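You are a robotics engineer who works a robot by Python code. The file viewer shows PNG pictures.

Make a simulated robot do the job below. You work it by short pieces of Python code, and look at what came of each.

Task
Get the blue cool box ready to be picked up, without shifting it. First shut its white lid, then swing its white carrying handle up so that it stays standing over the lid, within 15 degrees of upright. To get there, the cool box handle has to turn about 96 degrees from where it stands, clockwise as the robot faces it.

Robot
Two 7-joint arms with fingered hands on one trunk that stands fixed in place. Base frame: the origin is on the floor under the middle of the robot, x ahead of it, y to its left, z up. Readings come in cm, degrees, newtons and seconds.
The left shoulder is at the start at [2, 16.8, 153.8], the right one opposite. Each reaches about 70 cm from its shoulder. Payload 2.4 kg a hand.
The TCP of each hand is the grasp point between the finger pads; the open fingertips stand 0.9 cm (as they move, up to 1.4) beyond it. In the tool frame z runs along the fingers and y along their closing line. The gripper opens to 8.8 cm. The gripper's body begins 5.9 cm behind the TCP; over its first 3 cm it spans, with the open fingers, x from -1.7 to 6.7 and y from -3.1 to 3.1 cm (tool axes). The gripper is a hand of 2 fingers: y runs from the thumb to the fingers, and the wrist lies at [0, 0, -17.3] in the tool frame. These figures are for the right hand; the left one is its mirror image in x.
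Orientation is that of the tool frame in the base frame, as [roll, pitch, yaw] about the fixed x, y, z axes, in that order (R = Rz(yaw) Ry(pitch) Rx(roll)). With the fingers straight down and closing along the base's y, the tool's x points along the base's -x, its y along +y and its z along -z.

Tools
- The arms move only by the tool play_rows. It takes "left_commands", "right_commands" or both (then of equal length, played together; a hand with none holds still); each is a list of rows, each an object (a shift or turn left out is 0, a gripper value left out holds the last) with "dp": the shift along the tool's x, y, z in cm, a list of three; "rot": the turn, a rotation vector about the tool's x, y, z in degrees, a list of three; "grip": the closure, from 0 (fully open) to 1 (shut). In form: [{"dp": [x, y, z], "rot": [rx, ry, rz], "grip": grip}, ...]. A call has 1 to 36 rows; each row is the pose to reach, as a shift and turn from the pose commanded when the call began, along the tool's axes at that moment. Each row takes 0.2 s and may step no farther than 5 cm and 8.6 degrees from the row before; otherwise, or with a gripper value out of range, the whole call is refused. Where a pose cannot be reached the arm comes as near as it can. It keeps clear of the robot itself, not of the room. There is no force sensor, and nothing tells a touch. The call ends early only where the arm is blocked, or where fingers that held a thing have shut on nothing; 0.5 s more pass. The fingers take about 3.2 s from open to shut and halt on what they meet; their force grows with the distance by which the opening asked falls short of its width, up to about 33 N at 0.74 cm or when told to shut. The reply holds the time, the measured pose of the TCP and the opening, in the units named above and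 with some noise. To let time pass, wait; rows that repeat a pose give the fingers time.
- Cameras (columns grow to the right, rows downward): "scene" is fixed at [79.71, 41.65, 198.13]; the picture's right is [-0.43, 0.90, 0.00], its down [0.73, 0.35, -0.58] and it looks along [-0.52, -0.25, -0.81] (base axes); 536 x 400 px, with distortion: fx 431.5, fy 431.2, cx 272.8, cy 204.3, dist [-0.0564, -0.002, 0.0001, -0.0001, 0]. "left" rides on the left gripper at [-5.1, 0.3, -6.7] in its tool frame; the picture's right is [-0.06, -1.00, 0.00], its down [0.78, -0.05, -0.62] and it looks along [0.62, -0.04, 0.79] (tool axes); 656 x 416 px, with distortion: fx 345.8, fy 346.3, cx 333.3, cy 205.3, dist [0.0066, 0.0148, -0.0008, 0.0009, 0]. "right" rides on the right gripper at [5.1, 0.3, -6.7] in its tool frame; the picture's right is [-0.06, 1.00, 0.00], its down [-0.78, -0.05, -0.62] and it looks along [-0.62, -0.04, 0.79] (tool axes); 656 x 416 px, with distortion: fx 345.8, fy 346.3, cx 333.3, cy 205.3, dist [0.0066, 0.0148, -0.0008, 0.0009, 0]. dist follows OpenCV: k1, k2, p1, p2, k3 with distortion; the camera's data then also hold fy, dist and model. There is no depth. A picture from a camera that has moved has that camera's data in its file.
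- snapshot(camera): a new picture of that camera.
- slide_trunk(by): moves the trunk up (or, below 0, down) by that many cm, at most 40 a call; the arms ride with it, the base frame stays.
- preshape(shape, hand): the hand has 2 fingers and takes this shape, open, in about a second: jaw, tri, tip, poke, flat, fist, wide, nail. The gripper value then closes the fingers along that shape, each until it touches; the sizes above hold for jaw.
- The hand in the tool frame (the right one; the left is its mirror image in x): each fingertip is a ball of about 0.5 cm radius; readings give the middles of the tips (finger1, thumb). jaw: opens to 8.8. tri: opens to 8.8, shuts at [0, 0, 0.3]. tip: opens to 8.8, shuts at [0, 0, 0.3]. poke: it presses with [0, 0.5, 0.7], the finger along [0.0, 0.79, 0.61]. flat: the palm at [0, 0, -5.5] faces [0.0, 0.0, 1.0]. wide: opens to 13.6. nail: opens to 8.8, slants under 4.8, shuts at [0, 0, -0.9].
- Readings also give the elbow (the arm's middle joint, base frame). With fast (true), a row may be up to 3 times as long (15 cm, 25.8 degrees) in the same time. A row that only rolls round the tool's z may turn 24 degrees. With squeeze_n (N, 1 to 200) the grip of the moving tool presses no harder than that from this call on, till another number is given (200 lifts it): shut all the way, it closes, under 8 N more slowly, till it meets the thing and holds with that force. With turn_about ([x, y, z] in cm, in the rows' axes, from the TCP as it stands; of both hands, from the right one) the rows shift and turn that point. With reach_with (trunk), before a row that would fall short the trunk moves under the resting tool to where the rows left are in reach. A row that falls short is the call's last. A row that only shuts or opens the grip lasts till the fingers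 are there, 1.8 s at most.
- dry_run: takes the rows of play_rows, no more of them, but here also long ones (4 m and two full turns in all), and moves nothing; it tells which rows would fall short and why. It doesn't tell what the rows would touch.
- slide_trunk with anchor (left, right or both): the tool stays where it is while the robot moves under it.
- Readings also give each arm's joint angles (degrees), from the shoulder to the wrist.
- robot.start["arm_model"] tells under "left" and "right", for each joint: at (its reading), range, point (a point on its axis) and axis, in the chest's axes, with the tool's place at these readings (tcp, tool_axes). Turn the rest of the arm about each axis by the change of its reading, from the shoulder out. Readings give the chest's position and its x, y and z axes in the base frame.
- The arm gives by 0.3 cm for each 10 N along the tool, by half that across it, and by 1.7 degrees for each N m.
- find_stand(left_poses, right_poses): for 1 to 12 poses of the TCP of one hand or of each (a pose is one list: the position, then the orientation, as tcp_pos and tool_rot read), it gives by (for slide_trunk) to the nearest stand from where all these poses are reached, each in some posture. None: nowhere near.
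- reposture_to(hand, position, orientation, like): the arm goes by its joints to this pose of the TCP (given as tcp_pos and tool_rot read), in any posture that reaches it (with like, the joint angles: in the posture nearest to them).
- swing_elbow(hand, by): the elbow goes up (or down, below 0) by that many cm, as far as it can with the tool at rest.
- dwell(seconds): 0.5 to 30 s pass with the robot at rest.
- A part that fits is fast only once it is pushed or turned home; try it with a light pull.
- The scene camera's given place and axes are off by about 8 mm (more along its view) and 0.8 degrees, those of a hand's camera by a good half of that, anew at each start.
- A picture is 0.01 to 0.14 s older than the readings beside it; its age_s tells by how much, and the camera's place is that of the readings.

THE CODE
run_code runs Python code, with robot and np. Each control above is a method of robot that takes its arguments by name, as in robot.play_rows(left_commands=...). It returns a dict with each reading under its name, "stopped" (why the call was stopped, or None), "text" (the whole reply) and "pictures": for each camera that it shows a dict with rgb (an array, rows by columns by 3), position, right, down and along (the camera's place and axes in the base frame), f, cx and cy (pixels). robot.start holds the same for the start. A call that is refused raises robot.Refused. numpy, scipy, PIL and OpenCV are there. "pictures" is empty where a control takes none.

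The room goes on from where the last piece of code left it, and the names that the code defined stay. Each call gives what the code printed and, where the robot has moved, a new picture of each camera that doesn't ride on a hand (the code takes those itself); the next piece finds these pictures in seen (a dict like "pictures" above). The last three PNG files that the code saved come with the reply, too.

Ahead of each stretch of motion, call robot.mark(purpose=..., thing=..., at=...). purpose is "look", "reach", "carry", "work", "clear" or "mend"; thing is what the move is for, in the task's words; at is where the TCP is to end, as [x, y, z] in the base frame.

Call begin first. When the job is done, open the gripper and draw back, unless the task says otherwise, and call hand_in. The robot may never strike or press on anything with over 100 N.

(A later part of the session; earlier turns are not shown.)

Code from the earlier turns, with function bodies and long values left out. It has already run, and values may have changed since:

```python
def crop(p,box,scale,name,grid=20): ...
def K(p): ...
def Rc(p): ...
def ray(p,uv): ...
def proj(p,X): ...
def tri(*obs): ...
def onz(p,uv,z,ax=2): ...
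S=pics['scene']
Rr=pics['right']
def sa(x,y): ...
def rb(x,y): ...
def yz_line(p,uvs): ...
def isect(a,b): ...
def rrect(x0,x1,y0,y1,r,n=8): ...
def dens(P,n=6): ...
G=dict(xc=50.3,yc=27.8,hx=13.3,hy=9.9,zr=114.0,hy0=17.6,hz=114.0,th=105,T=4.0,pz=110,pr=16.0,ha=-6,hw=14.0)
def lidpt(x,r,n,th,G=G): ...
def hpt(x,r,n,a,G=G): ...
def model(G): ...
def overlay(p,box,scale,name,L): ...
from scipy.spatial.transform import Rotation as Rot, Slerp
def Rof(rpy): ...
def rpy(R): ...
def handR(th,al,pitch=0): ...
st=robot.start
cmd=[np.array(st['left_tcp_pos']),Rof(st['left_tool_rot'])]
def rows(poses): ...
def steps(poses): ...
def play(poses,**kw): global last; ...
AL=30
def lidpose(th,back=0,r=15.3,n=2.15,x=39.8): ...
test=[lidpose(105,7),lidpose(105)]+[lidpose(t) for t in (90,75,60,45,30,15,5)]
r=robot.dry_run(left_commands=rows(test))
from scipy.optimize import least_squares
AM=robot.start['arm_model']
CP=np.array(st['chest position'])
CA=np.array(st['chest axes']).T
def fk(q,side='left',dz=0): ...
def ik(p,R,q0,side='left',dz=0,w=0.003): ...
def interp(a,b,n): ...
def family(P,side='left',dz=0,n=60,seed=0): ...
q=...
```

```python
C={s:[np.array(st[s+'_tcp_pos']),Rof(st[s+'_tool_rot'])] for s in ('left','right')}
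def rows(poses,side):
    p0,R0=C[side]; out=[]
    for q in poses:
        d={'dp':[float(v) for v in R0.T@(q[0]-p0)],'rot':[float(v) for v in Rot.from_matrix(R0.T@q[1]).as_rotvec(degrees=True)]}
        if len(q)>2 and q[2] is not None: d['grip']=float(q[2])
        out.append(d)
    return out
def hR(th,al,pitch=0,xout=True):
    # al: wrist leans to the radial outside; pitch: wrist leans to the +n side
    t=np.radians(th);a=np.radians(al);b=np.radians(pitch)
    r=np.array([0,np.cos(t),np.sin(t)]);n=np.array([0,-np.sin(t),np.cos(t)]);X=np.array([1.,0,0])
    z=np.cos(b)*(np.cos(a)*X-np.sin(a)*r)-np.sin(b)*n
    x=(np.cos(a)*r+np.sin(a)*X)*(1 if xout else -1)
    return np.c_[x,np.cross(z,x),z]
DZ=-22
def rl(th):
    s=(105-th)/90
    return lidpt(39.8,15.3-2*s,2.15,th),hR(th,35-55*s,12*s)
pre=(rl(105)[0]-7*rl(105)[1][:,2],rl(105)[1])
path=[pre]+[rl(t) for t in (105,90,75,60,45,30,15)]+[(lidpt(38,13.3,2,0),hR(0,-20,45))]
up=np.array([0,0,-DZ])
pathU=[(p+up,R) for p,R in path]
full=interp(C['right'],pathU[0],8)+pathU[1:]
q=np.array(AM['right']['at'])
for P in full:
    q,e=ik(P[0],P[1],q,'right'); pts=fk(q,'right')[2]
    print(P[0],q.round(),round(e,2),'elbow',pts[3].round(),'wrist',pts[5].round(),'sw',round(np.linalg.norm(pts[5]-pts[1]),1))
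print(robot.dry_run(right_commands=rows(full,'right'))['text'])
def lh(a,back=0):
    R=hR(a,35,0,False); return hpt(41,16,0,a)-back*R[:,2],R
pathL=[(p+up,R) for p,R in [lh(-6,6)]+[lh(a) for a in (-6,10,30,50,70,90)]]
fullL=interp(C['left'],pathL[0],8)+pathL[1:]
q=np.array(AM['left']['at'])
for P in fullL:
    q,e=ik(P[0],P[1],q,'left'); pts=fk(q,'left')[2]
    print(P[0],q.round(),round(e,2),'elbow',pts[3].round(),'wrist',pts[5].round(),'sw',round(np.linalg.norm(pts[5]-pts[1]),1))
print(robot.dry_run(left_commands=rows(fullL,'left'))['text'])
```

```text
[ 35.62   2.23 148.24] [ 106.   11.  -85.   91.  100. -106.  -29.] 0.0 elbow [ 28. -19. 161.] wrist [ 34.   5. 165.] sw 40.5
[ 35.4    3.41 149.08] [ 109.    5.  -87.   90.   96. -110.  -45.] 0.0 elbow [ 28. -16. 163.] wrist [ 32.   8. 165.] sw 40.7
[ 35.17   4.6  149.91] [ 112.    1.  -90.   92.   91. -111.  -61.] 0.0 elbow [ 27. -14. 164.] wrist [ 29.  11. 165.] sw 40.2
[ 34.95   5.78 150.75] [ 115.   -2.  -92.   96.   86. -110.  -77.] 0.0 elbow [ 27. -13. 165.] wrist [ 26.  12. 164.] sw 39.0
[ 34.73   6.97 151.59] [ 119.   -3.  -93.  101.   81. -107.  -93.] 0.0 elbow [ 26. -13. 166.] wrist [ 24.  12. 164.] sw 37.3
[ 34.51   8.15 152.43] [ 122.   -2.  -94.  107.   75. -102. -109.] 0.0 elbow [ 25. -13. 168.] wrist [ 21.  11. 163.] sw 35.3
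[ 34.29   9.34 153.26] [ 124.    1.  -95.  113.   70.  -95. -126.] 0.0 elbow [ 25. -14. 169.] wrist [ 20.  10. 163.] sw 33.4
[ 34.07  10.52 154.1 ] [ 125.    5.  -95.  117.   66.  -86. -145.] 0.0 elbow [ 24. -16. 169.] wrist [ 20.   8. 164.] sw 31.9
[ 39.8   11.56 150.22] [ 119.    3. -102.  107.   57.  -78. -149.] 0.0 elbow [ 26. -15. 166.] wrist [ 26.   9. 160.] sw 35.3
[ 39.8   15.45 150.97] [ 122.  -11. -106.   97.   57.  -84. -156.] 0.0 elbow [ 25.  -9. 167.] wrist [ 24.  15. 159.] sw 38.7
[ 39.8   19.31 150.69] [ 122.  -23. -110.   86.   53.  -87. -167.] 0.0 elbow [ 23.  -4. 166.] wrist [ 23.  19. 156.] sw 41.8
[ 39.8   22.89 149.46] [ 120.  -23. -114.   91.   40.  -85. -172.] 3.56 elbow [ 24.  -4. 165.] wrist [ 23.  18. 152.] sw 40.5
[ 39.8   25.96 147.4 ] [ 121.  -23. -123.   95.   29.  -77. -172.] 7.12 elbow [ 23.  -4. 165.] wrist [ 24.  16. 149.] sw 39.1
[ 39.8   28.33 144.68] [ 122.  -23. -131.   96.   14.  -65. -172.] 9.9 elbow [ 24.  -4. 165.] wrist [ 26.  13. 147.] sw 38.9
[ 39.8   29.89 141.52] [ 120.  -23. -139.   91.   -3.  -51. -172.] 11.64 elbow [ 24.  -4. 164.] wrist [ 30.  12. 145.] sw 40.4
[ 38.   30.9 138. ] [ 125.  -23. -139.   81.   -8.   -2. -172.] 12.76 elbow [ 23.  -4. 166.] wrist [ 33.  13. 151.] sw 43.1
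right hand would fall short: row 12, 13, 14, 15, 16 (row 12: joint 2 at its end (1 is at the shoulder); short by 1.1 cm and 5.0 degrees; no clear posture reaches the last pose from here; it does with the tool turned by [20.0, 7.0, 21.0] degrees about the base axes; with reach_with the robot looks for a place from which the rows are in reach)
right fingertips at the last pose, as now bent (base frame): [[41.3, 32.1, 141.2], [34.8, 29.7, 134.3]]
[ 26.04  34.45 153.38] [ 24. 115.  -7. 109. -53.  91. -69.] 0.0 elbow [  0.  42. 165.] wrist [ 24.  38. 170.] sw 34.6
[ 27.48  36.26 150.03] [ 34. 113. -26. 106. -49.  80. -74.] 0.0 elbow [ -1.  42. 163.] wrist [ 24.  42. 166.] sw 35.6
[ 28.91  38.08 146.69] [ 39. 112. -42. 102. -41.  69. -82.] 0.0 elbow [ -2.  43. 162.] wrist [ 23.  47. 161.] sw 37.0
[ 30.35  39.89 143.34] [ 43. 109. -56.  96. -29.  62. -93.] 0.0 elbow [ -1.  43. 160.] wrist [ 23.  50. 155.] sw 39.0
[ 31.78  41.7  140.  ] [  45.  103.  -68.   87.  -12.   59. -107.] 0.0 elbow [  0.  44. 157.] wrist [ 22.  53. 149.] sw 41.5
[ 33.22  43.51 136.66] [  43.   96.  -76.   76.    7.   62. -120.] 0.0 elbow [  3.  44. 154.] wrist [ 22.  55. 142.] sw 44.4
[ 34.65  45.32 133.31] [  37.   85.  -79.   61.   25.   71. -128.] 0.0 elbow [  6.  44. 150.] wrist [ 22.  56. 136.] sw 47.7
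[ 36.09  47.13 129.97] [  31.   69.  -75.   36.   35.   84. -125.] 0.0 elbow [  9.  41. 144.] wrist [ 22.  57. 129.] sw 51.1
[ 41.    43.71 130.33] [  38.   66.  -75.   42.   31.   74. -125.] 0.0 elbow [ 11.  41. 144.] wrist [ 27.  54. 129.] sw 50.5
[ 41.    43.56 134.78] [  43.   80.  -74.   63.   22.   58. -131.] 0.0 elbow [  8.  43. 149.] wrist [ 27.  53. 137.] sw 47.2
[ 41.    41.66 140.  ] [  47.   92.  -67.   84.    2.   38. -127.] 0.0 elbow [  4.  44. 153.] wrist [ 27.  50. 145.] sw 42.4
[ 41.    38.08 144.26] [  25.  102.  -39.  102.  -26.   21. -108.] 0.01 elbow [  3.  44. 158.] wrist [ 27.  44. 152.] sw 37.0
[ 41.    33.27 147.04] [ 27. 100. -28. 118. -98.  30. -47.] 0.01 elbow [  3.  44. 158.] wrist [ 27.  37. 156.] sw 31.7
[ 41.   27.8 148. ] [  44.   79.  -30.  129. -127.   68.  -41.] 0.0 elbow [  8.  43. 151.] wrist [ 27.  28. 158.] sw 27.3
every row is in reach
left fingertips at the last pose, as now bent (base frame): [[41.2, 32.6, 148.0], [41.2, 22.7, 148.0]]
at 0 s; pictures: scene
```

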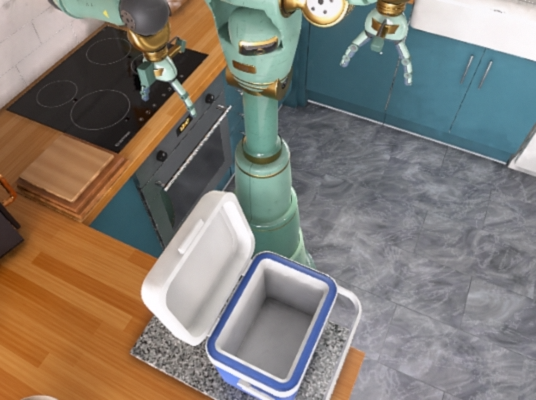

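```python
def ll(th,al,pitch=0,back=0,r=15.5,n=2.15,x=39.9):
    R=hR(th,al,pitch,False); return lidpt(x,r,n,th)-back*R[:,2],R
def show(full,q,side='left',dz=0):
    for P in full:
        q,e=ik(P[0],P[1],np.array(q),side,dz); pts=fk(q,side,dz)[2]
        print(P[0],q.round(),round(e,2),'elbow',pts[3].round(),'wrist',pts[5].round(),'sw',round(np.linalg.norm(pts[5]-pts[1]),1))
for DZ in (-24,-30):
    up=np.array([0,0,-DZ])
    path=[ll(105,42,0,7)]+[ll(t,42-12*(105-t)/90) for t in (105,90,75,60,45,30,15)]+[ll(0,25,40,x=38)]+[lh(-6,6)]+[lh(a) for a in (-6,20,45,70,90)]
    pathL=[(p+up,R) for p,R in path]
    fullL=interp(C['left'],pathL[0],6)+pathL[1:]
    show(fullL,AM['left']['at'])
    Rp=(np.array([33,-14,147.4]),C['right'][1])
    fullR=interp(C['right'],Rp,4); fullR+=[Rp]*(len(fullL)-4)
    print(robot.dry_run(left_commands=rows(fullL,'left'),right_commands=rows(fullR,'right'))['text'])
```

```text
[ 26.29  28.92 156.76] [ 13. 127.  11. 117. -52.  88. -63.] 0.0 elbow [  1.  38. 171.] wrist [ 24.  28. 174.] sw 31.7
[ 27.97  25.19 156.79] [  9. 131.  17. 123. -54.  77. -55.] 0.0 elbow [  2.  37. 172.] wrist [ 23.  24. 173.] sw 29.6
[ 29.65  21.47 156.83] [  6. 137.  23. 128. -58.  67. -47.] 0.0 elbow [  3.  35. 174.] wrist [ 23.  20. 173.] sw 27.9
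[ 31.34  17.75 156.87] [  3. 145.  27. 131. -64.  58. -36.] 0.0 elbow [  4.  31. 177.] wrist [ 22.  15. 171.] sw 26.7
[ 33.02  14.02 156.9 ] [ -7. 147.  40. 132. -77.  60. -20.] 0.0 elbow [  7.  30. 177.] wrist [ 22.  11. 170.] sw 26.1
[ 34.7   10.3  156.94] [-23. 147.  58. 132. -93.  73.  -6.] 0.0 elbow [ 13.  30. 175.] wrist [ 22.   7. 168.] sw 26.2
[ 39.9   11.51 152.42] [ -35.  147.   52.  127. -107.   70.   -4.] 0.0 elbow [ 17.  30. 172.] wrist [ 27.   9. 164.] sw 28.0
[ 39.9   15.45 153.5 ] [ -32.  129.   51.  131. -109.   62.   -7.] 0.0 elbow [ 14.  37. 169.] wrist [ 27.  15. 165.] sw 26.8
[ 39.9   19.53 153.53] [ -31.  112.   49.  131. -109.   54.  -13.] 0.0 elbow [ 10.  41. 163.] wrist [ 26.  22. 164.] sw 26.7
[ 39.9   23.49 152.5 ] [ -32.   96.   48.  129. -105.   45.  -21.] 0.0 elbow [  6.  44. 157.] wrist [ 26.  29. 161.] sw 27.5
[ 39.9   27.04 150.48] [-34.  84.  46. 125. -96.  36. -31.] 0.0 elbow [  3.  44. 152.] wrist [ 26.  34. 157.] sw 29.1
[ 39.9   29.95 147.61] [-30.  74.  37. 119. -80.  28. -45.] 0.0 elbow [  1.  43. 148.] wrist [ 25.  38. 152.] sw 31.2
[ 39.9   32.02 144.09] [-20.  60.  27. 113. -68.  31. -58.] 0.0 elbow [  0.  41. 141.] wrist [ 25.  40. 146.] sw 33.5
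[ 38.    33.1  140.15] [-27.  74.  32. 116. -93.  50. -10.] 0.0 elbow [  2.  43. 147.] wrist [ 26.  39. 151.] sw 32.4
[ 36.09  47.13 131.97] [ 13.  42.  39.  45. -64.  89. -91.] 0.01 elbow [  8.  36. 136.] wrist [ 22.  57. 131.] sw 50.2
[ 41.    43.71 132.33] [ 18.  38.  34.  49. -68.  82. -88.] 0.0 elbow [ 11.  35. 135.] wrist [ 27.  54. 131.] sw 49.6
[ 41.    42.84 139.47] [ 12.  44.  33.  76. -79.  76. -81.] 0.0 elbow [  8.  37. 136.] wrist [ 27.  52. 143.] sw 44.4
[ 41.    39.11 145.31] [ 10.  51.  30.  98. -94.  73. -72.] 0.0 elbow [  7.  39. 138.] wrist [ 27.  46. 152.] sw 38.2
[ 41.    33.27 149.04] [  16.   59.   18.  117. -112.   76.  -61.] 0.0 elbow [  8.  41. 142.] wrist [ 27.  37. 158.] sw 31.9
[ 41.   27.8 150. ] [  34.   58.   -4.  128. -130.   89.  -56.] 0.0 elbow [ 12.  40. 143.] wrist [ 27.  28. 160.] sw 27.6
every row is in reach
left fingertips at the last pose, as now bent (base frame): [[41.1, 32.6, 150.0], [41.1, 22.7, 150.0]]
right fingertips at the last pose, as now bent (base frame): [[32.8, -9.2, 146.9], [32.8, -19.0, 147.0]]
[ 26.29  28.92 157.76] [ 12. 128.  12. 116. -51.  89. -64.] 0.0 elbow [  1.  38. 171.] wrist [ 24.  28. 175.] sw 32.4
[ 27.97  25.19 158.79] [ 10. 133.  19. 119. -52.  80. -58.] 0.0 elbow [  1.  36. 173.] wrist [ 23.  24. 175.] sw 31.0
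[ 29.65  21.47 159.83] [  7. 139.  24. 122. -53.  71. -51.] 0.0 elbow [  2.  34. 175.] wrist [ 23.  20. 176.] sw 30.0
[ 31.34  17.75 160.87] [  5. 146.  29. 124. -57.  64. -44.] 0.0 elbow [  2.  31. 177.] wrist [ 22.  15. 175.] sw 29.5
[ 33.02  14.02 161.9 ] [ -3. 147.  42. 124. -68.  65. -31.] 0.0 elbow [  5.  30. 177.] wrist [ 22.  11. 175.] sw 29.4
[ 34.7   10.3  162.94] [-17. 147.  60. 122. -83.  76. -19.] 0.0 elbow [ 11.  30. 176.] wrist [ 22.   7. 174.] sw 29.9
[ 39.9   11.51 158.42] [-27. 147.  55. 120. -95.  70. -16.] 0.0 elbow [ 15.  30. 174.] wrist [ 27.   9. 170.] sw 30.7
[ 39.9   15.45 159.5 ] [-26. 131.  54. 123. -96.  64. -18.] 0.0 elbow [ 12.  36. 171.] wrist [ 27.  15. 171.] sw 29.8
[ 39.9   19.53 159.53] [-25. 115.  53. 124. -95.  58. -21.] 0.0 elbow [  9.  40. 165.] wrist [ 26.  22. 170.] sw 29.4
[ 39.9   23.49 158.5 ] [-26. 101.  52. 123. -93.  51. -25.] 0.0 elbow [  7.  43. 160.] wrist [ 26.  29. 167.] sw 29.7
[ 39.9   27.04 156.48] [-28.  89.  50. 121. -88.  44. -31.] 0.0 elbow [  4.  44. 154.] wrist [ 26.  34. 163.] sw 30.4
[ 39.9   29.95 153.61] [-28.  79.  46. 118. -79.  36. -38.] 0.0 elbow [  2.  44. 150.] wrist [ 25.  38. 158.] sw 31.5
[ 39.9   32.02 150.09] [-23.  69.  36. 115. -69.  31. -47.] 0.0 elbow [  1.  43. 145.] wrist [ 25.  40. 152.] sw 32.7
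[ 38.    33.1  146.15] [-27.  79.  42. 115. -87.  57.  -7.] 0.0 elbow [  3.  44. 150.] wrist [ 26.  39. 157.] sw 32.5
[ 36.09  47.13 137.97] [  8.  44.  41.  60. -62.  84. -78.] 0.01 elbow [  7.  37. 136.] wrist [ 22.  57. 137.] sw 47.7
[ 41.    43.71 138.33] [ 14.  41.  34.  63. -66.  77. -76.] 0.0 elbow [  9.  36. 135.] wrist [ 27.  54. 137.] sw 47.2
[ 41.    42.84 145.47] [ 13.  51.  32.  80. -76.  74. -72.] 0.0 elbow [  8.  39. 139.] wrist [ 27.  52. 149.] sw 43.3
[ 41.    39.11 151.31] [ 15.  61.  26.  97. -88.  72. -65.] 0.0 elbow [  8.  41. 143.] wrist [ 27.  46. 158.] sw 38.5
[ 41.    33.27 155.04] [  31.   70.    7.  113. -104.   76.  -56.] 0.0 elbow [  9.  42. 148.] wrist [ 27.  37. 164.] sw 33.3
[ 41.   27.8 156. ] [  54.   61.  -14.  123. -122.   94.  -55.] 0.0 elbow [ 15.  40. 148.] wrist [ 27.  28. 166.] sw 29.6
every row is in reach
left fingertips at the last pose, as now bent (base frame): [[41.1, 32.6, 156.0], [41.1, 22.7, 156.0]]
right fingertips at the last pose, as now bent (base frame): [[32.8, -9.2, 146.9], [32.8, -19.0, 147.0]]
at 0 s; pictures: scene
```

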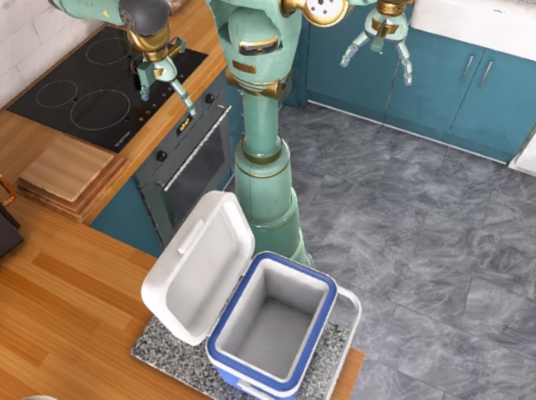

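```python
def ease(n): 
    s=np.linspace(0,1,n+1)[1:]; return 0.5*s+0.5*(0.5-0.5*np.cos(np.pi*s))
def seg(a,b,n):
    sl=Slerp([0,1],Rot.from_matrix([a[1],b[1]]))
    return [(a[0]+(b[0]-a[0])*s,sl(min(s,1)).as_matrix()) for s in ease(n)]
def steps(poses,side='left'):
    P=[tuple(C[side])]+list(poses)
    return np.array([max(np.linalg.norm(P[i+1][0]-P[i][0]) for i in range(len(P)-1)),max(np.degrees(Rot.from_matrix(P[i][1].T@P[i+1][1]).magnitude()) for i in range(len(P)-1))])
def play(L,Rg=None,**kw):
    global last
    print('max step',steps(L))
    a={'left_commands':rows(L,'left')}
    if Rg: a['right_commands']=rows(Rg,'right')
    last=robot.play_rows(**a,**kw); print(last['text'])
    if last['stopped'] is None:
        C['left']=[np.array(L[-1][0]),np.array(L[-1][1])]
        if Rg: C['right']=[np.array(Rg[-1][0]),np.array(Rg[-1][1])]
    else: sync(last)
    print('cmd',C['left'][0],rpy(C['left'][1])); return last
def sync(r):
    for s in C: C[s]=[np.array(r[s+'_tcp_pos']),Rof(r[s+'_tool_rot'])]
DZ=-27; up=np.array([0,0,-DZ])
Rg0=hR(102,42,-4,False)
grasp=(lidpt(39.9,15.5,2.15,105),Rg0)
pre=(grasp[0]-7*Rg0[:,2],Rg0)
print(pre[0])
L=seg(C['left'],(pre[0]+up,Rg0),9)
Rg=seg(C['right'],Rp,9)
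d=robot.dry_run(left_commands=rows(L+[(grasp[0]+up,Rg0)],'left'),right_commands=rows(Rg+[Rp],'right'))['text']; print(d)
assert 'every row is in reach' in d
robot.mark(purpose='reach',thing='white lid of the cool box',at=[float(v) for v in pre[0]])
r=play(L,Rg)
if r['stopped'] is None:
    H1=robot.snapshot(camera='left')['pictures']['left']
    overlay(H1,(0,0,656,416),2,'h1.png',model(G))
    last=robot.slide_trunk(by=DZ); print(last['text']); sync(last)
    H2=robot.snapshot(camera='left')['pictures']['left']
    overlay(H2,(0,0,656,416),2,'h2.png',model(G))
```

```text
[ 34.71  11.02 133.09]
every row is in reach
left fingertips at the last pose, as now bent (base frame): [[40.3, 16.3, 156.1], [39.8, 6.5, 154.5]]
right fingertips at the last pose, as now bent (base frame): [[32.8, -9.2, 146.9], [32.8, -19.0, 147.0]]
max step [3.43 6.95]
t: 3.0
left_tcp_pos: [34.55, 10.8, 160.19]
left_tool_rot: [166.3, 46.7, 166.8]
left_opening: 8.8
left_shape: jaw
left_fingertips: [[-0.03, 4.96, 0.31], [0.06, -4.93, 0.33]]
left_joint angles: [-12.4, 143.7, 51.1, 129.0, -83.7, 64.1, -15.9]
left_elbow: [8.7, 31.27, 176.02]
right_tcp_pos: [32.9, -14.21, 147.23]
right_tool_rot: [-179.9, -0.1, 180.0]
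right_opening: 8.8
right_shape: jaw
right_fingertips: [[-0.06, 4.9, 0.41], [-0.02, -5.06, 0.3]]
right_joint angles: [100.6, 49.3, -78.9, 115.5, 104.8, -104.1, -21.4]
right_elbow: [21.18, -35.38, 157.94]
left joints allow a turn about the tool's z of: [150.0, -180.0]
right joints allow a turn about the tool's z of: [200.0, -150.0]
trunk travel left (down, up): [-76.7, 8.3]
chest position: [0.31, -0.11, 153.72]
chest axes: [[1.0, 0.0, -0.0032], [0.0, 1.0, 0.0002], [0.0032, -0.0002, 1.0]]
cmd [ 34.71  11.02 160.09] [166.38  46.63 167.  ]
t: 6.8
left_tcp_pos: [34.61, 11.05, 133.3]
left_tool_rot: [166.2, 46.7, 166.9]
left_opening: 8.8
left_shape: jaw
left_fingertips: [[-0.03, 4.96, 0.31], [0.06, -4.93, 0.33]]
left_joint angles: [-5.1, 146.5, 46.3, 130.3, -80.6, 59.4, -16.3]
left_elbow: [7.48, 29.83, 150.03]
right_tcp_pos: [32.92, -14.09, 120.37]
right_tool_rot: [180.0, -0.1, 180.0]
right_opening: 8.8
right_shape: jaw
right_fingertips: [[-0.06, 4.9, 0.41], [-0.02, -5.06, 0.3]]
right_joint angles: [87.7, 46.0, -60.0, 117.1, 100.3, -115.3, -17.5]
right_elbow: [23.46, -34.52, 126.6]
trunk travel left (down, up): [-49.7, 35.3]
chest position: [1.13, -0.01, 126.81]
chest axes: [[0.9994, 0.0, -0.0333], [0.0, 1.0, 0.0002], [0.0333, -0.0002, 0.9994]]
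at 7 s; pictures: scene, h1.png, h2.png
```

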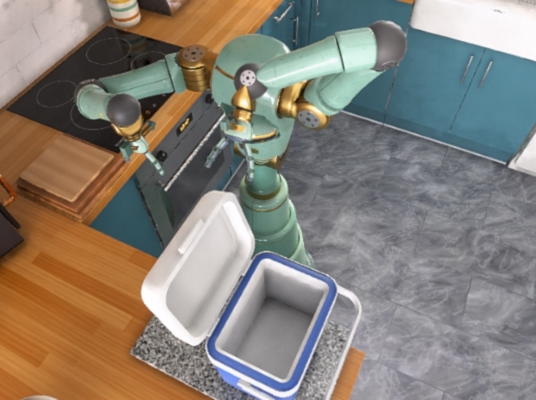

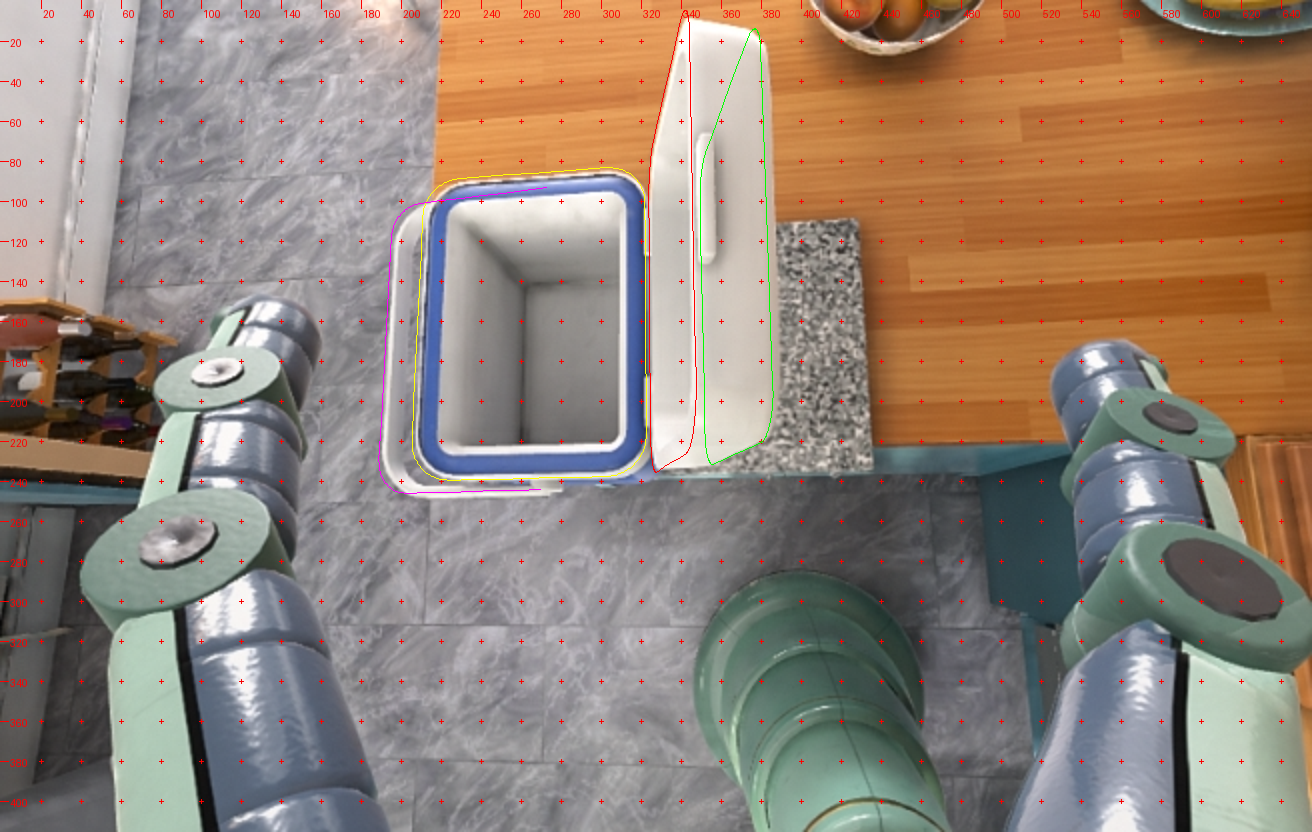

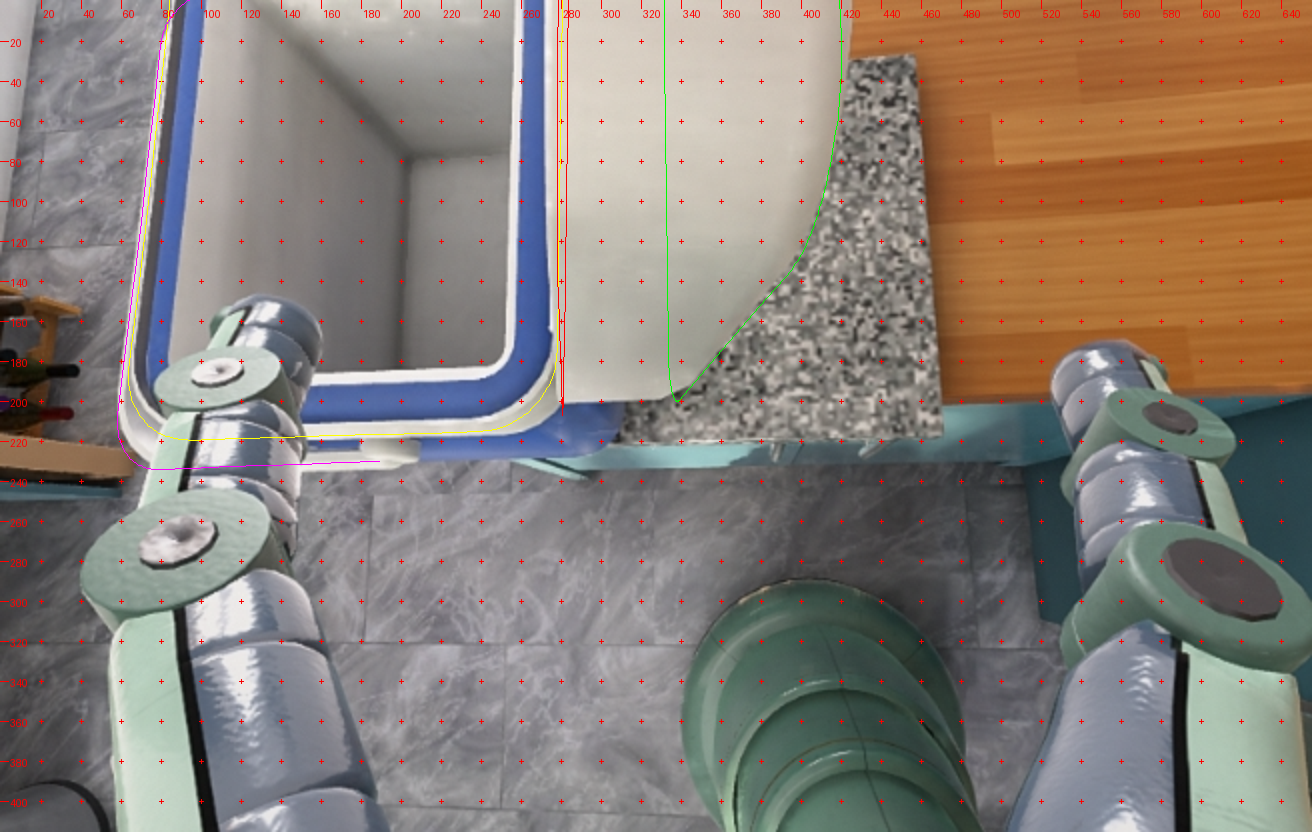

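```python
p,R=C['left']
print('tips px',proj(H2,[p+R@np.array(t) for t in last['left_fingertips']]))
robot.mark(purpose='reach',thing='white lid of the cool box',at=[float(v) for v in grasp[0]])
L=[(p,R,g) for (p,R),g in zip(seg(C['left'],grasp,7),np.linspace(0.06,0.40,7))]
play(L,squeeze_n=8)
H3=robot.snapshot(camera='left')['pictures']['left']
overlay(H3,(0,0,656,416),2,'h3.png',model(G))
S3=robot.snapshot(camera='scene')['pictures']['scene']
crop(S3,(120,120,380,400),4,'a.png');
```

```text
tips px [[129.6  173.28]
 [519.77 194.91]]
max step [1.32 0.03]
t: 8.7
left_tcp_pos: [39.83, 11.46, 128.29]
left_tool_rot: [166.2, 46.7, 166.8]
left_opening: 5.68
left_shape: jaw
left_fingertips: [[-0.02, 3.21, 0.29], [-0.02, -3.34, 0.31]]
left_joint angles: [-27.1, 141.9, 53.3, 127.3, -99.7, 65.2, -10.6]
left_elbow: [14.91, 31.64, 145.65]
right_tcp_pos: [32.94, -14.14, 120.31]
right_tool_rot: [-179.9, -0.1, 180.0]
right_opening: 8.8
right_shape: jaw
right_fingertips: [[-0.06, 4.9, 0.41], [-0.02, -5.06, 0.3]]
right_joint angles: [87.7, 46.1, -60.0, 117.2, 100.4, -115.3, -17.4]
right_elbow: [23.46, -34.52, 126.6]
left joints allow a turn about the tool's z of: [160.0, -180.0]
trunk travel left (down, up): [-49.7, 35.3]
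chest position: [1.29, 0.01, 126.82]
chest axes: [[0.9994, 0.0, -0.0338], [0.0, 1.0, 0.0001], [0.0338, -0.0001, 0.9994]]
cmd [ 39.9   11.51 128.42] [166.38  46.63 167.  ]
at 9 s; pictures: scene, h3.png, a.png
```

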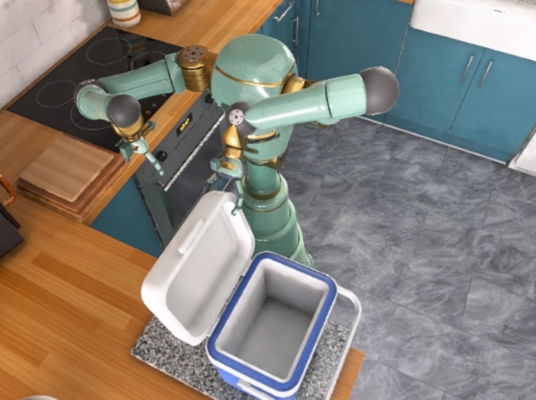

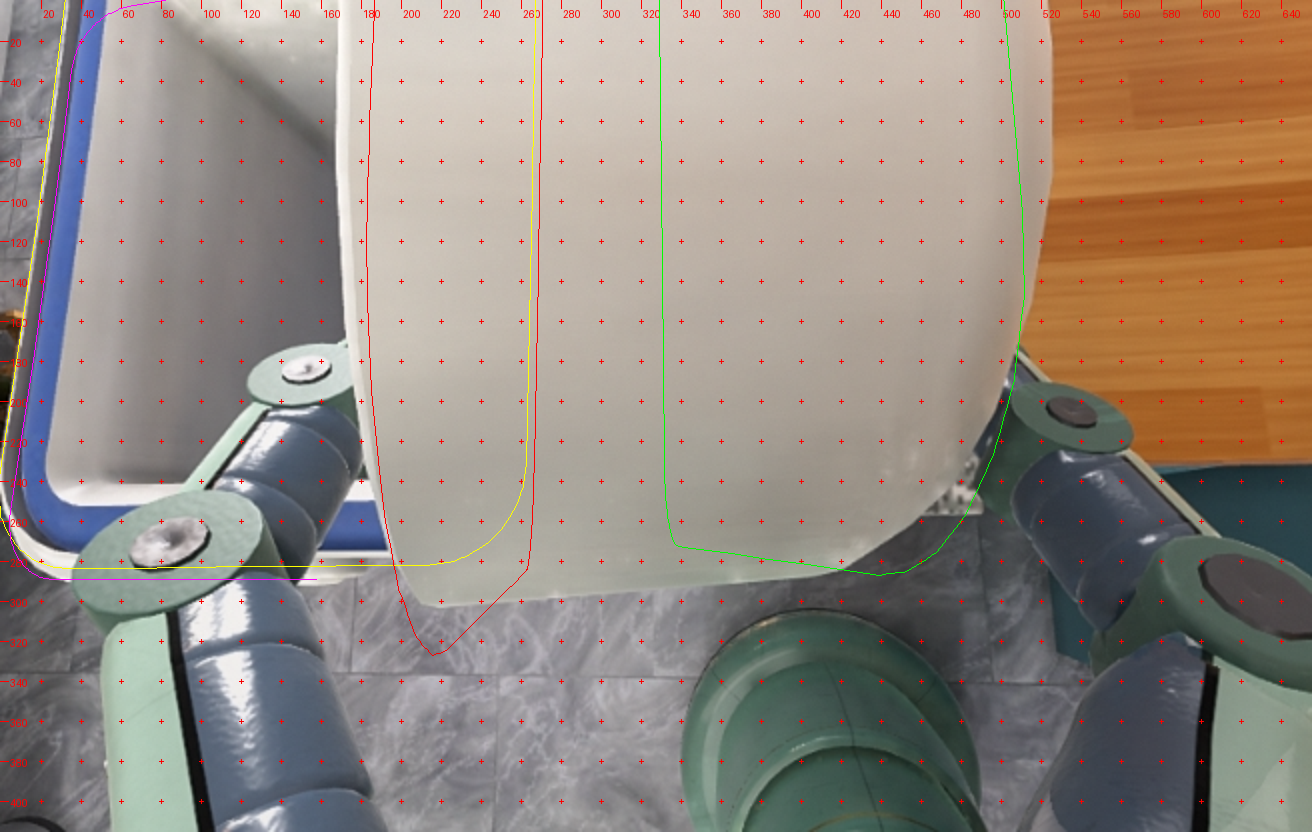

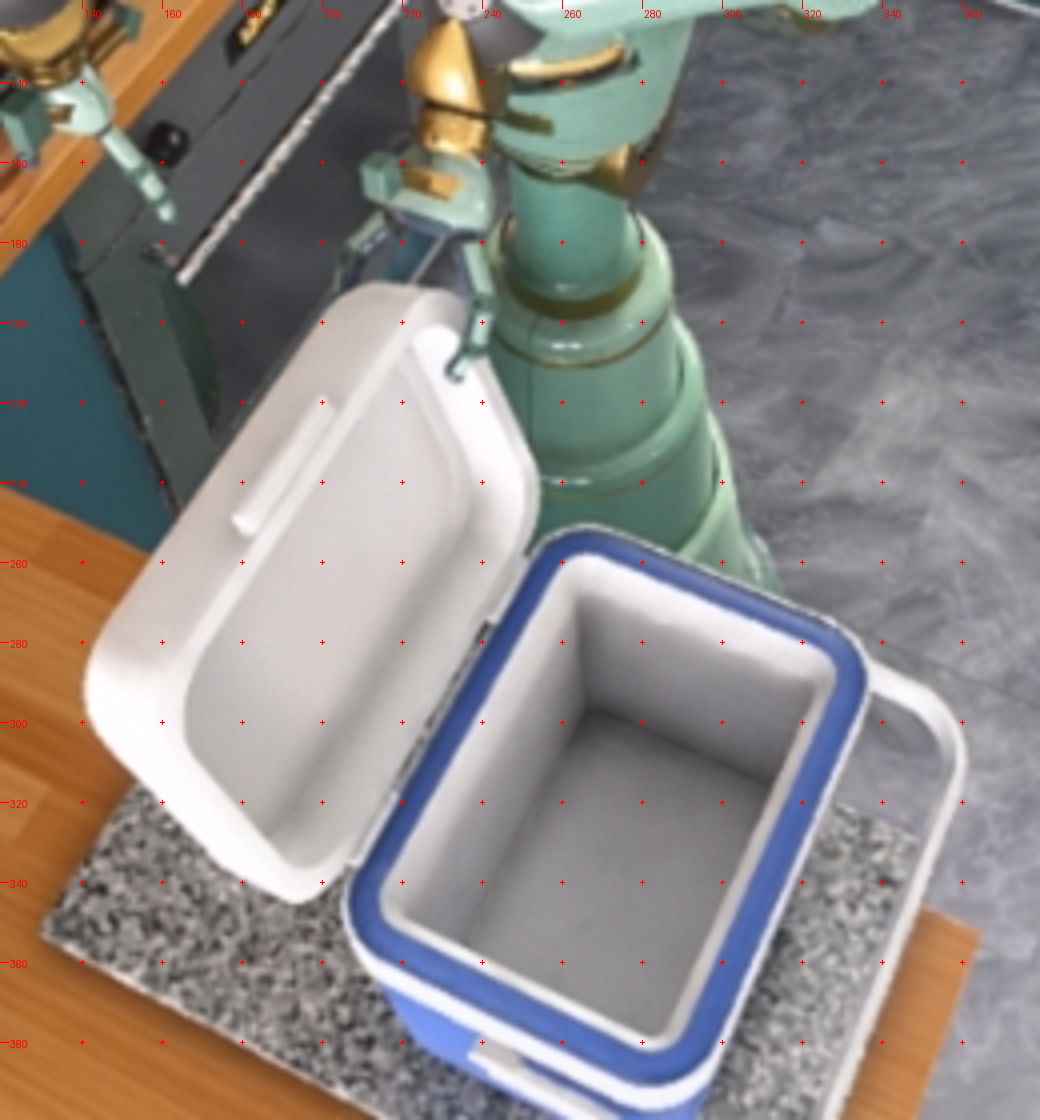

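```python
def arcpose(th):
    s=(105-th)/77; k=max(0,1-(105-th)/30)
    return lidpt(39.9,15.5,2.15,th),hR(th-3*k,42-14*s,-4*k,False)
L=[arcpose(105-77*s) for s in ease(20)]
d=robot.dry_run(left_commands=rows(L,'left'))['text']; print(d)
assert 'every row is in reach' in d
robot.mark(purpose='work',thing='white lid of the cool box',at=[float(v) for v in L[-1][0]])
play(L)
G['th']=28
H4=robot.snapshot(camera='left')['pictures']['left']
overlay(H4,(0,0,656,416),2,'h4.png',model(G))
S4=robot.snapshot(camera='scene')['pictures']['scene']
overlay(S4,(160,170,420,400),5,'a.png',model(G));
```

```text
every row is in reach
left fingertips at the last pose, as now bent (base frame): [[40.2, 31.5, 120.2], [40.2, 28.4, 126.0]]
max step [1.35 5.02]
t: 13.2
left_tcp_pos: [39.88, 30.39, 123.12]
left_tool_rot: [-104.0, 24.4, -121.1]
left_opening: 5.36
left_shape: jaw
left_fingertips: [[-0.02, 3.21, 0.29], [-0.05, -3.11, 0.41]]
left_joint angles: [-28.7, 70.9, 43.2, 122.7, -87.8, 31.0, -35.2]
left_elbow: [0.81, 43.18, 119.66]
right_tcp_pos: [33.01, -14.08, 120.37]
right_tool_rot: [-179.9, -0.1, 180.0]
right_opening: 8.8
right_shape: jaw
right_fingertips: [[-0.06, 4.9, 0.41], [-0.02, -5.06, 0.3]]
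right_joint angles: [87.7, 46.1, -60.0, 117.1, 100.4, -115.3, -17.5]
right_elbow: [23.05, -34.62, 126.46]
left joints allow a turn about the tool's z of: [130.0, -200.0]
trunk travel left (down, up): [-49.7, 35.3]
chest position: [1.15, 0.13, 126.76]
chest axes: [[0.9994, 0.0, -0.0336], [0.0, 1.0, -0.0012], [0.0336, 0.0012, 0.9994]]
cmd [ 39.9   30.28 123.18] [-104.02   24.49 -121.06]
at 13 s; pictures: scene, h4.png, a.png
```

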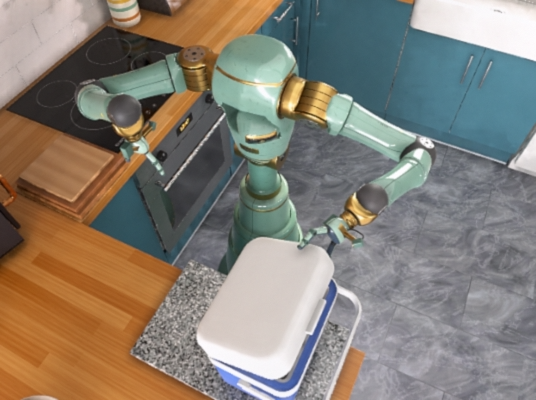

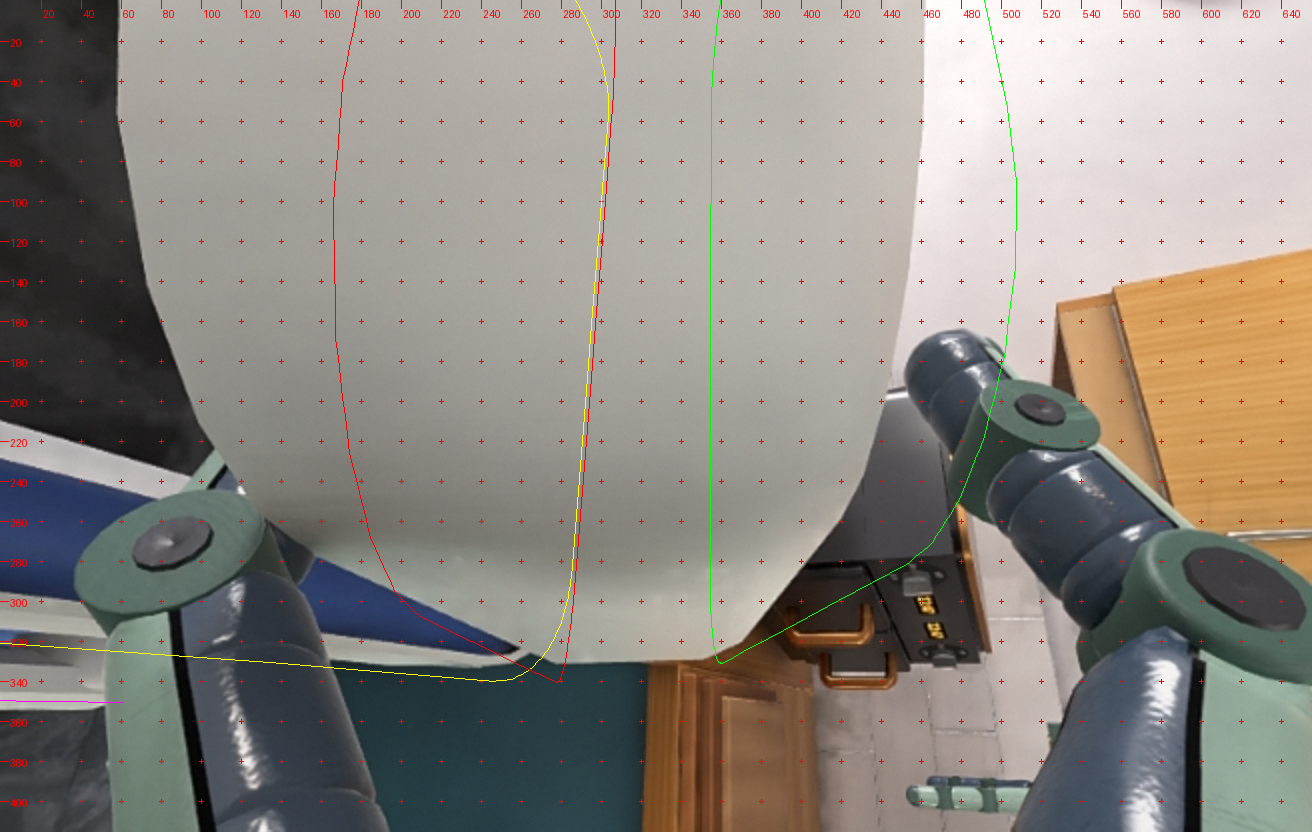

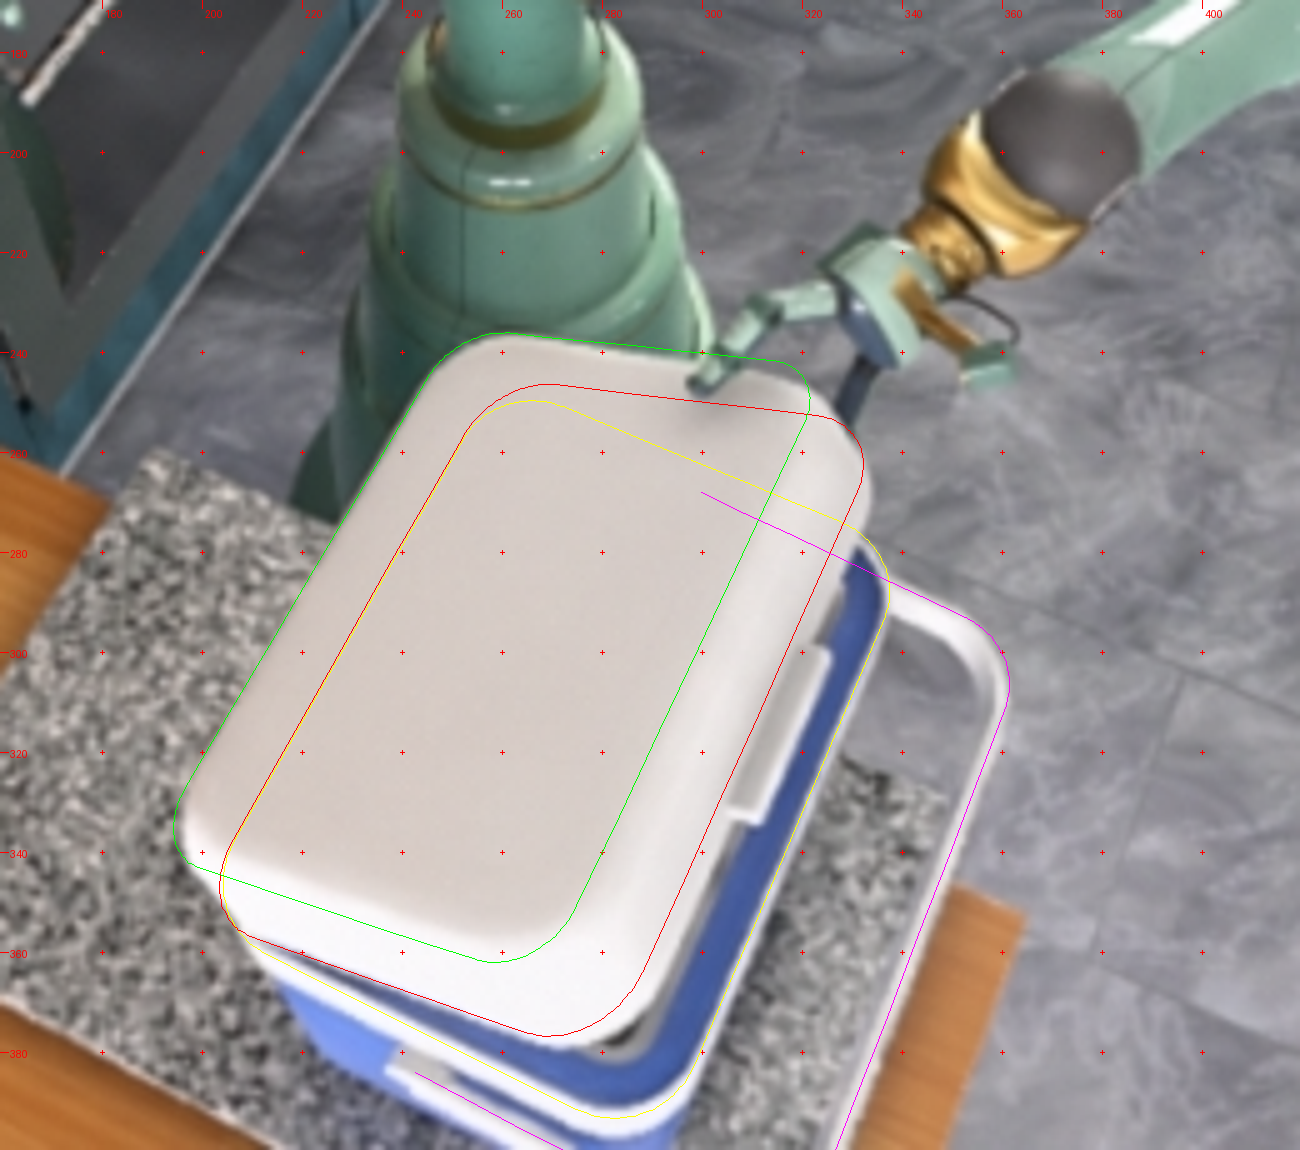

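```python
def plane(p,a,b):
    o,d1=ray(p,a);_,d2=ray(p,b);n=np.cross(d1,d2);n/=np.linalg.norm(n);return n,n@o
def line_at(pl1,pl2,ax,val):
    e=np.eye(3)[ax];return np.linalg.solve(np.array([pl1[0],pl2[0],e]),[pl1[1],pl2[1],val])
h=lambda x,y:(x/2-.5,y/2-.5)
print('blue inner',line_at(plane(H2,h(310,388),h(480,379)),plane(H4,h(0,458),h(175,497)),1,30))
print('white inner',line_at(plane(H2,h(320,374),h(490,366)),plane(H4,h(0,421),h(190,480)),1,30))
print('blue outer',line_at(plane(H2,h(310,421),h(480,417)),plane(H4,h(0,590),h(320,632)),1,30))
def tool_pt(pic,r,uv,x):
    p=np.array(r['left_tcp_pos']);R=Rof(r['left_tool_rot']);o,d=ray(pic,uv);o=R.T@(o-p);d=R.T@d
    return o+d*(x-o[0])/d[0]
for x in(-.6,-.8,-1.):
    print(x,'now distal',tool_pt(H4,last,h(305,368),x),'knuckle',tool_pt(H4,last,h(170,542),x),'open distal',tool_pt(H4,last,h(217,371),x),'knuckle',tool_pt(H4,last,h(178,542),x))
for t in (23,24,25):
    print(t,(proj(S4,[lidpt(46.86,20.6,0.42,t),lidpt(54.06,20.8,0.42,t)])-[160,170]+.5)*5)
crop(H4,(0,180,330,416),4,'b.png');
```

```text
blue inner [63.44 30.   12.36]
white inner [ 39.35  30.   115.5 ]
blue outer [ 37.58  30.   114.65]
-0.6 now distal [-0.6   3.7  -0.81] knuckle [-0.6   3.76 -3.14] open distal [-0.6   4.51 -0.94] knuckle [-0.6   3.71 -3.14]
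-0.8 now distal [-0.8   3.54 -1.09] knuckle [-0.8   3.6  -3.31] open distal [-0.8   4.31 -1.21] knuckle [-0.8   3.55 -3.3 ]
-1.0 now distal [-1.    3.38 -1.36] knuckle [-1.    3.44 -3.47] open distal [-1.    4.11 -1.48] knuckle [-1.    3.38 -3.47]
23 [[817.72 657.21]
 [747.67 830.08]]
24 [[814.82 652.12]
 [744.37 825.23]]
25 [[811.74 646.95]
 [740.9  820.31]]
at 13 s; pictures: b.png
```

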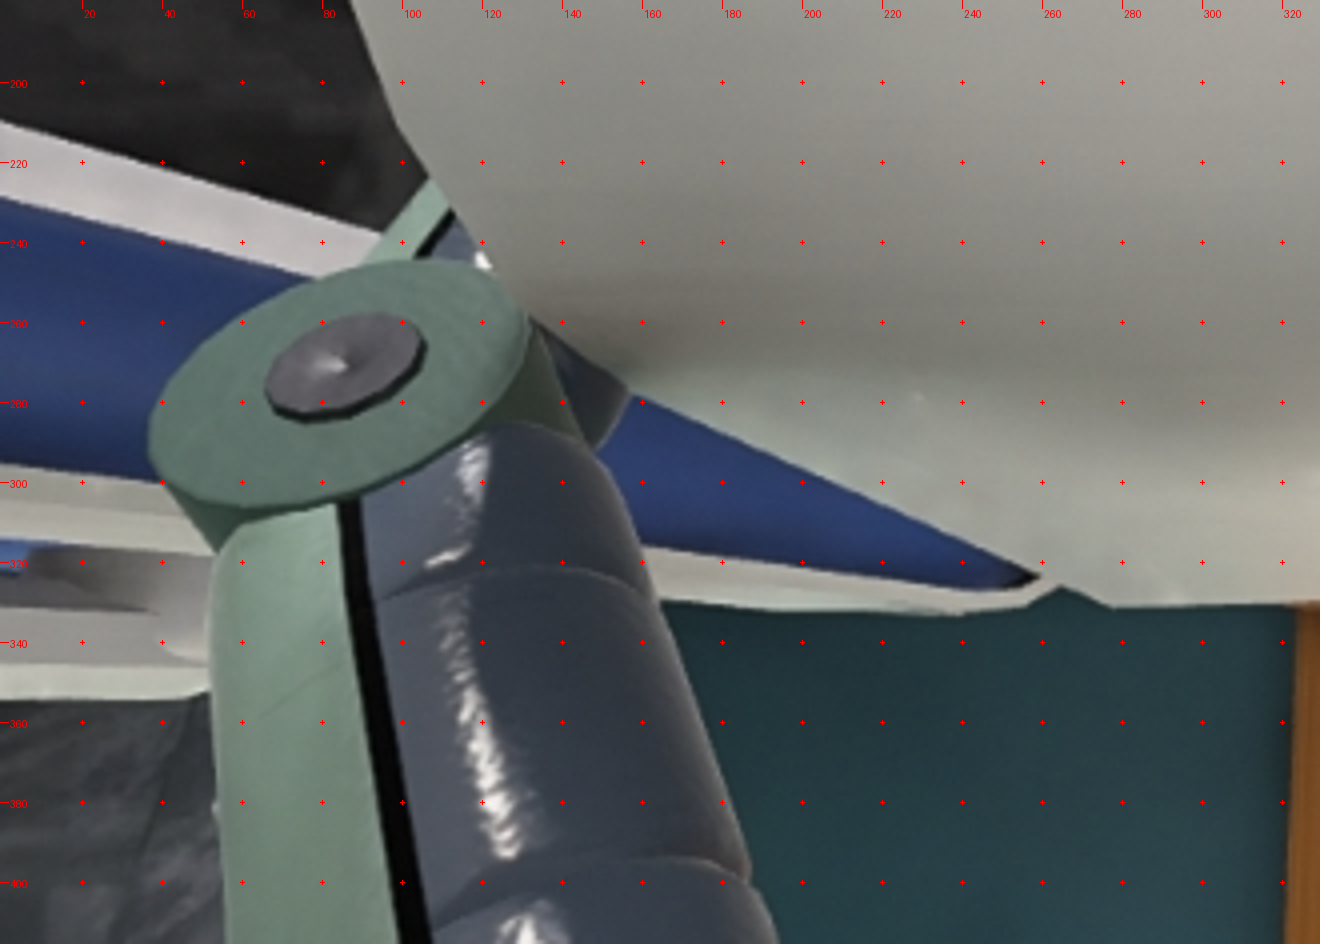

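```python
def line_x(obs,x=48):
    A=[];b=[]
    for p,a,c in obs:
        n,d=plane(p,a,c);A.append(n[1:]);b.append(d-n[0]*x)
    A=np.array(A);b=np.array(b);s=np.linalg.lstsq(A,b,rcond=None)[0];return s,A@s-b
o=[(H2,h(203,5),h(170,345)),(S,sa(1043,595),sa(853,1010)),(H1,h(448,222),h(437,436)),(Rr,rb(1078,190),rb(905,535))]
print('left blue inner',line_x(o),line_x([o[0],o[2]]))
o=[(H2,h(522,50),h(515,340)),(S,sa(695,440),sa(478,830)),(H1,h(627,210),h(626,430))]
print('hinge blue inner',line_x(o))
o=[(H1,h(391,250),h(379,450)),(S,sa(1203,715),sa(1050,1120)),(Rr,rb(1078,330),rb(992,482))]
print('handle outer',line_x(o))
```

```text
left blue inner (array([ 35.91, 113.65]), array([-0.21,  0.11,  0.25, -0.04])) (array([ 35.06, 114.87]), array([-0., -0.]))
hinge blue inner (array([ 19.67, 113.93]), array([-0.11,  0.04,  0.14]))
handle outer (array([ 44.13, 107.68]), array([0.02, 0.01, 0.01]))
at 13 s; pictures: none, as the robot has not moved
```

```python
from scipy.interpolate import PchipInterpolator as PC
k=[0,4,8,12,15]
W=np.array([[39.9,30.28,123.18,28,28,.40],[39.6,31.7,121.3,16,25,.27],[38.7,32.9,119.55,4,22,.17],[36.7,33.7,119.3,2,22,.17],[34.6,34.6,119.3,2,22,.17]])
f=PC(k,W)
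L=[(w[:3],hR(w[3],w[4],0,False),w[5]) for w in f(np.arange(1,16))]
d=robot.dry_run(left_commands=rows(L,'left'))['text']; print(d)
assert 'every row is in reach' in d
robot.mark(purpose='work',thing='white lid of the cool box',at=[float(v) for v in L[-1][0]])
play(L)
G['th']=0
H5=robot.snapshot(camera='left')['pictures']['left']
overlay(H5,(0,0,656,416),2,'h5.png',model(G))
S5=robot.snapshot(camera='scene')['pictures']['scene']
overlay(S5,(160,170,420,400),5,'a.png',model(G));
```

```text
every row is in reach
left fingertips at the last pose, as now bent (base frame): [[34.9, 34.5, 116.0], [35.0, 34.2, 122.3]]
max step [0.83 3.8 ]
t: 17.1
left_tcp_pos: [34.55, 34.5, 119.19]
left_tool_rot: [-90.7, 2.1, -112.0]
left_opening: 7.2
left_shape: jaw
left_fingertips: [[0.01, 4.11, 0.37], [0.06, -4.24, 0.24]]
left_joint angles: [-31.0, 45.7, 47.6, 123.4, -70.5, 33.3, -45.7]
left_elbow: [-5.17, 37.92, 111.11]
right_tcp_pos: [32.99, -14.12, 120.36]
right_tool_rot: [-179.9, -0.1, 180.0]
right_opening: 8.8
right_shape: jaw
right_fingertips: [[-0.06, 4.9, 0.41], [-0.02, -5.06, 0.3]]
right_joint angles: [87.7, 46.0, -60.1, 116.9, 100.3, -115.3, -17.6]
right_elbow: [23.05, -34.62, 126.46]
left joints allow a turn about the tool's z of: [130.0, -270.0]
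trunk travel left (down, up): [-49.7, 35.3]
chest position: [1.02, 0.05, 126.75]
chest axes: [[0.9995, 0.0, -0.033], [0.0, 1.0, -0.0007], [0.033, 0.0007, 0.9995]]
cmd [ 34.6  34.6 119.3] [ -90.75    1.85 -112.01]
at 17 s; pictures: scene, h5.png, a.png
```

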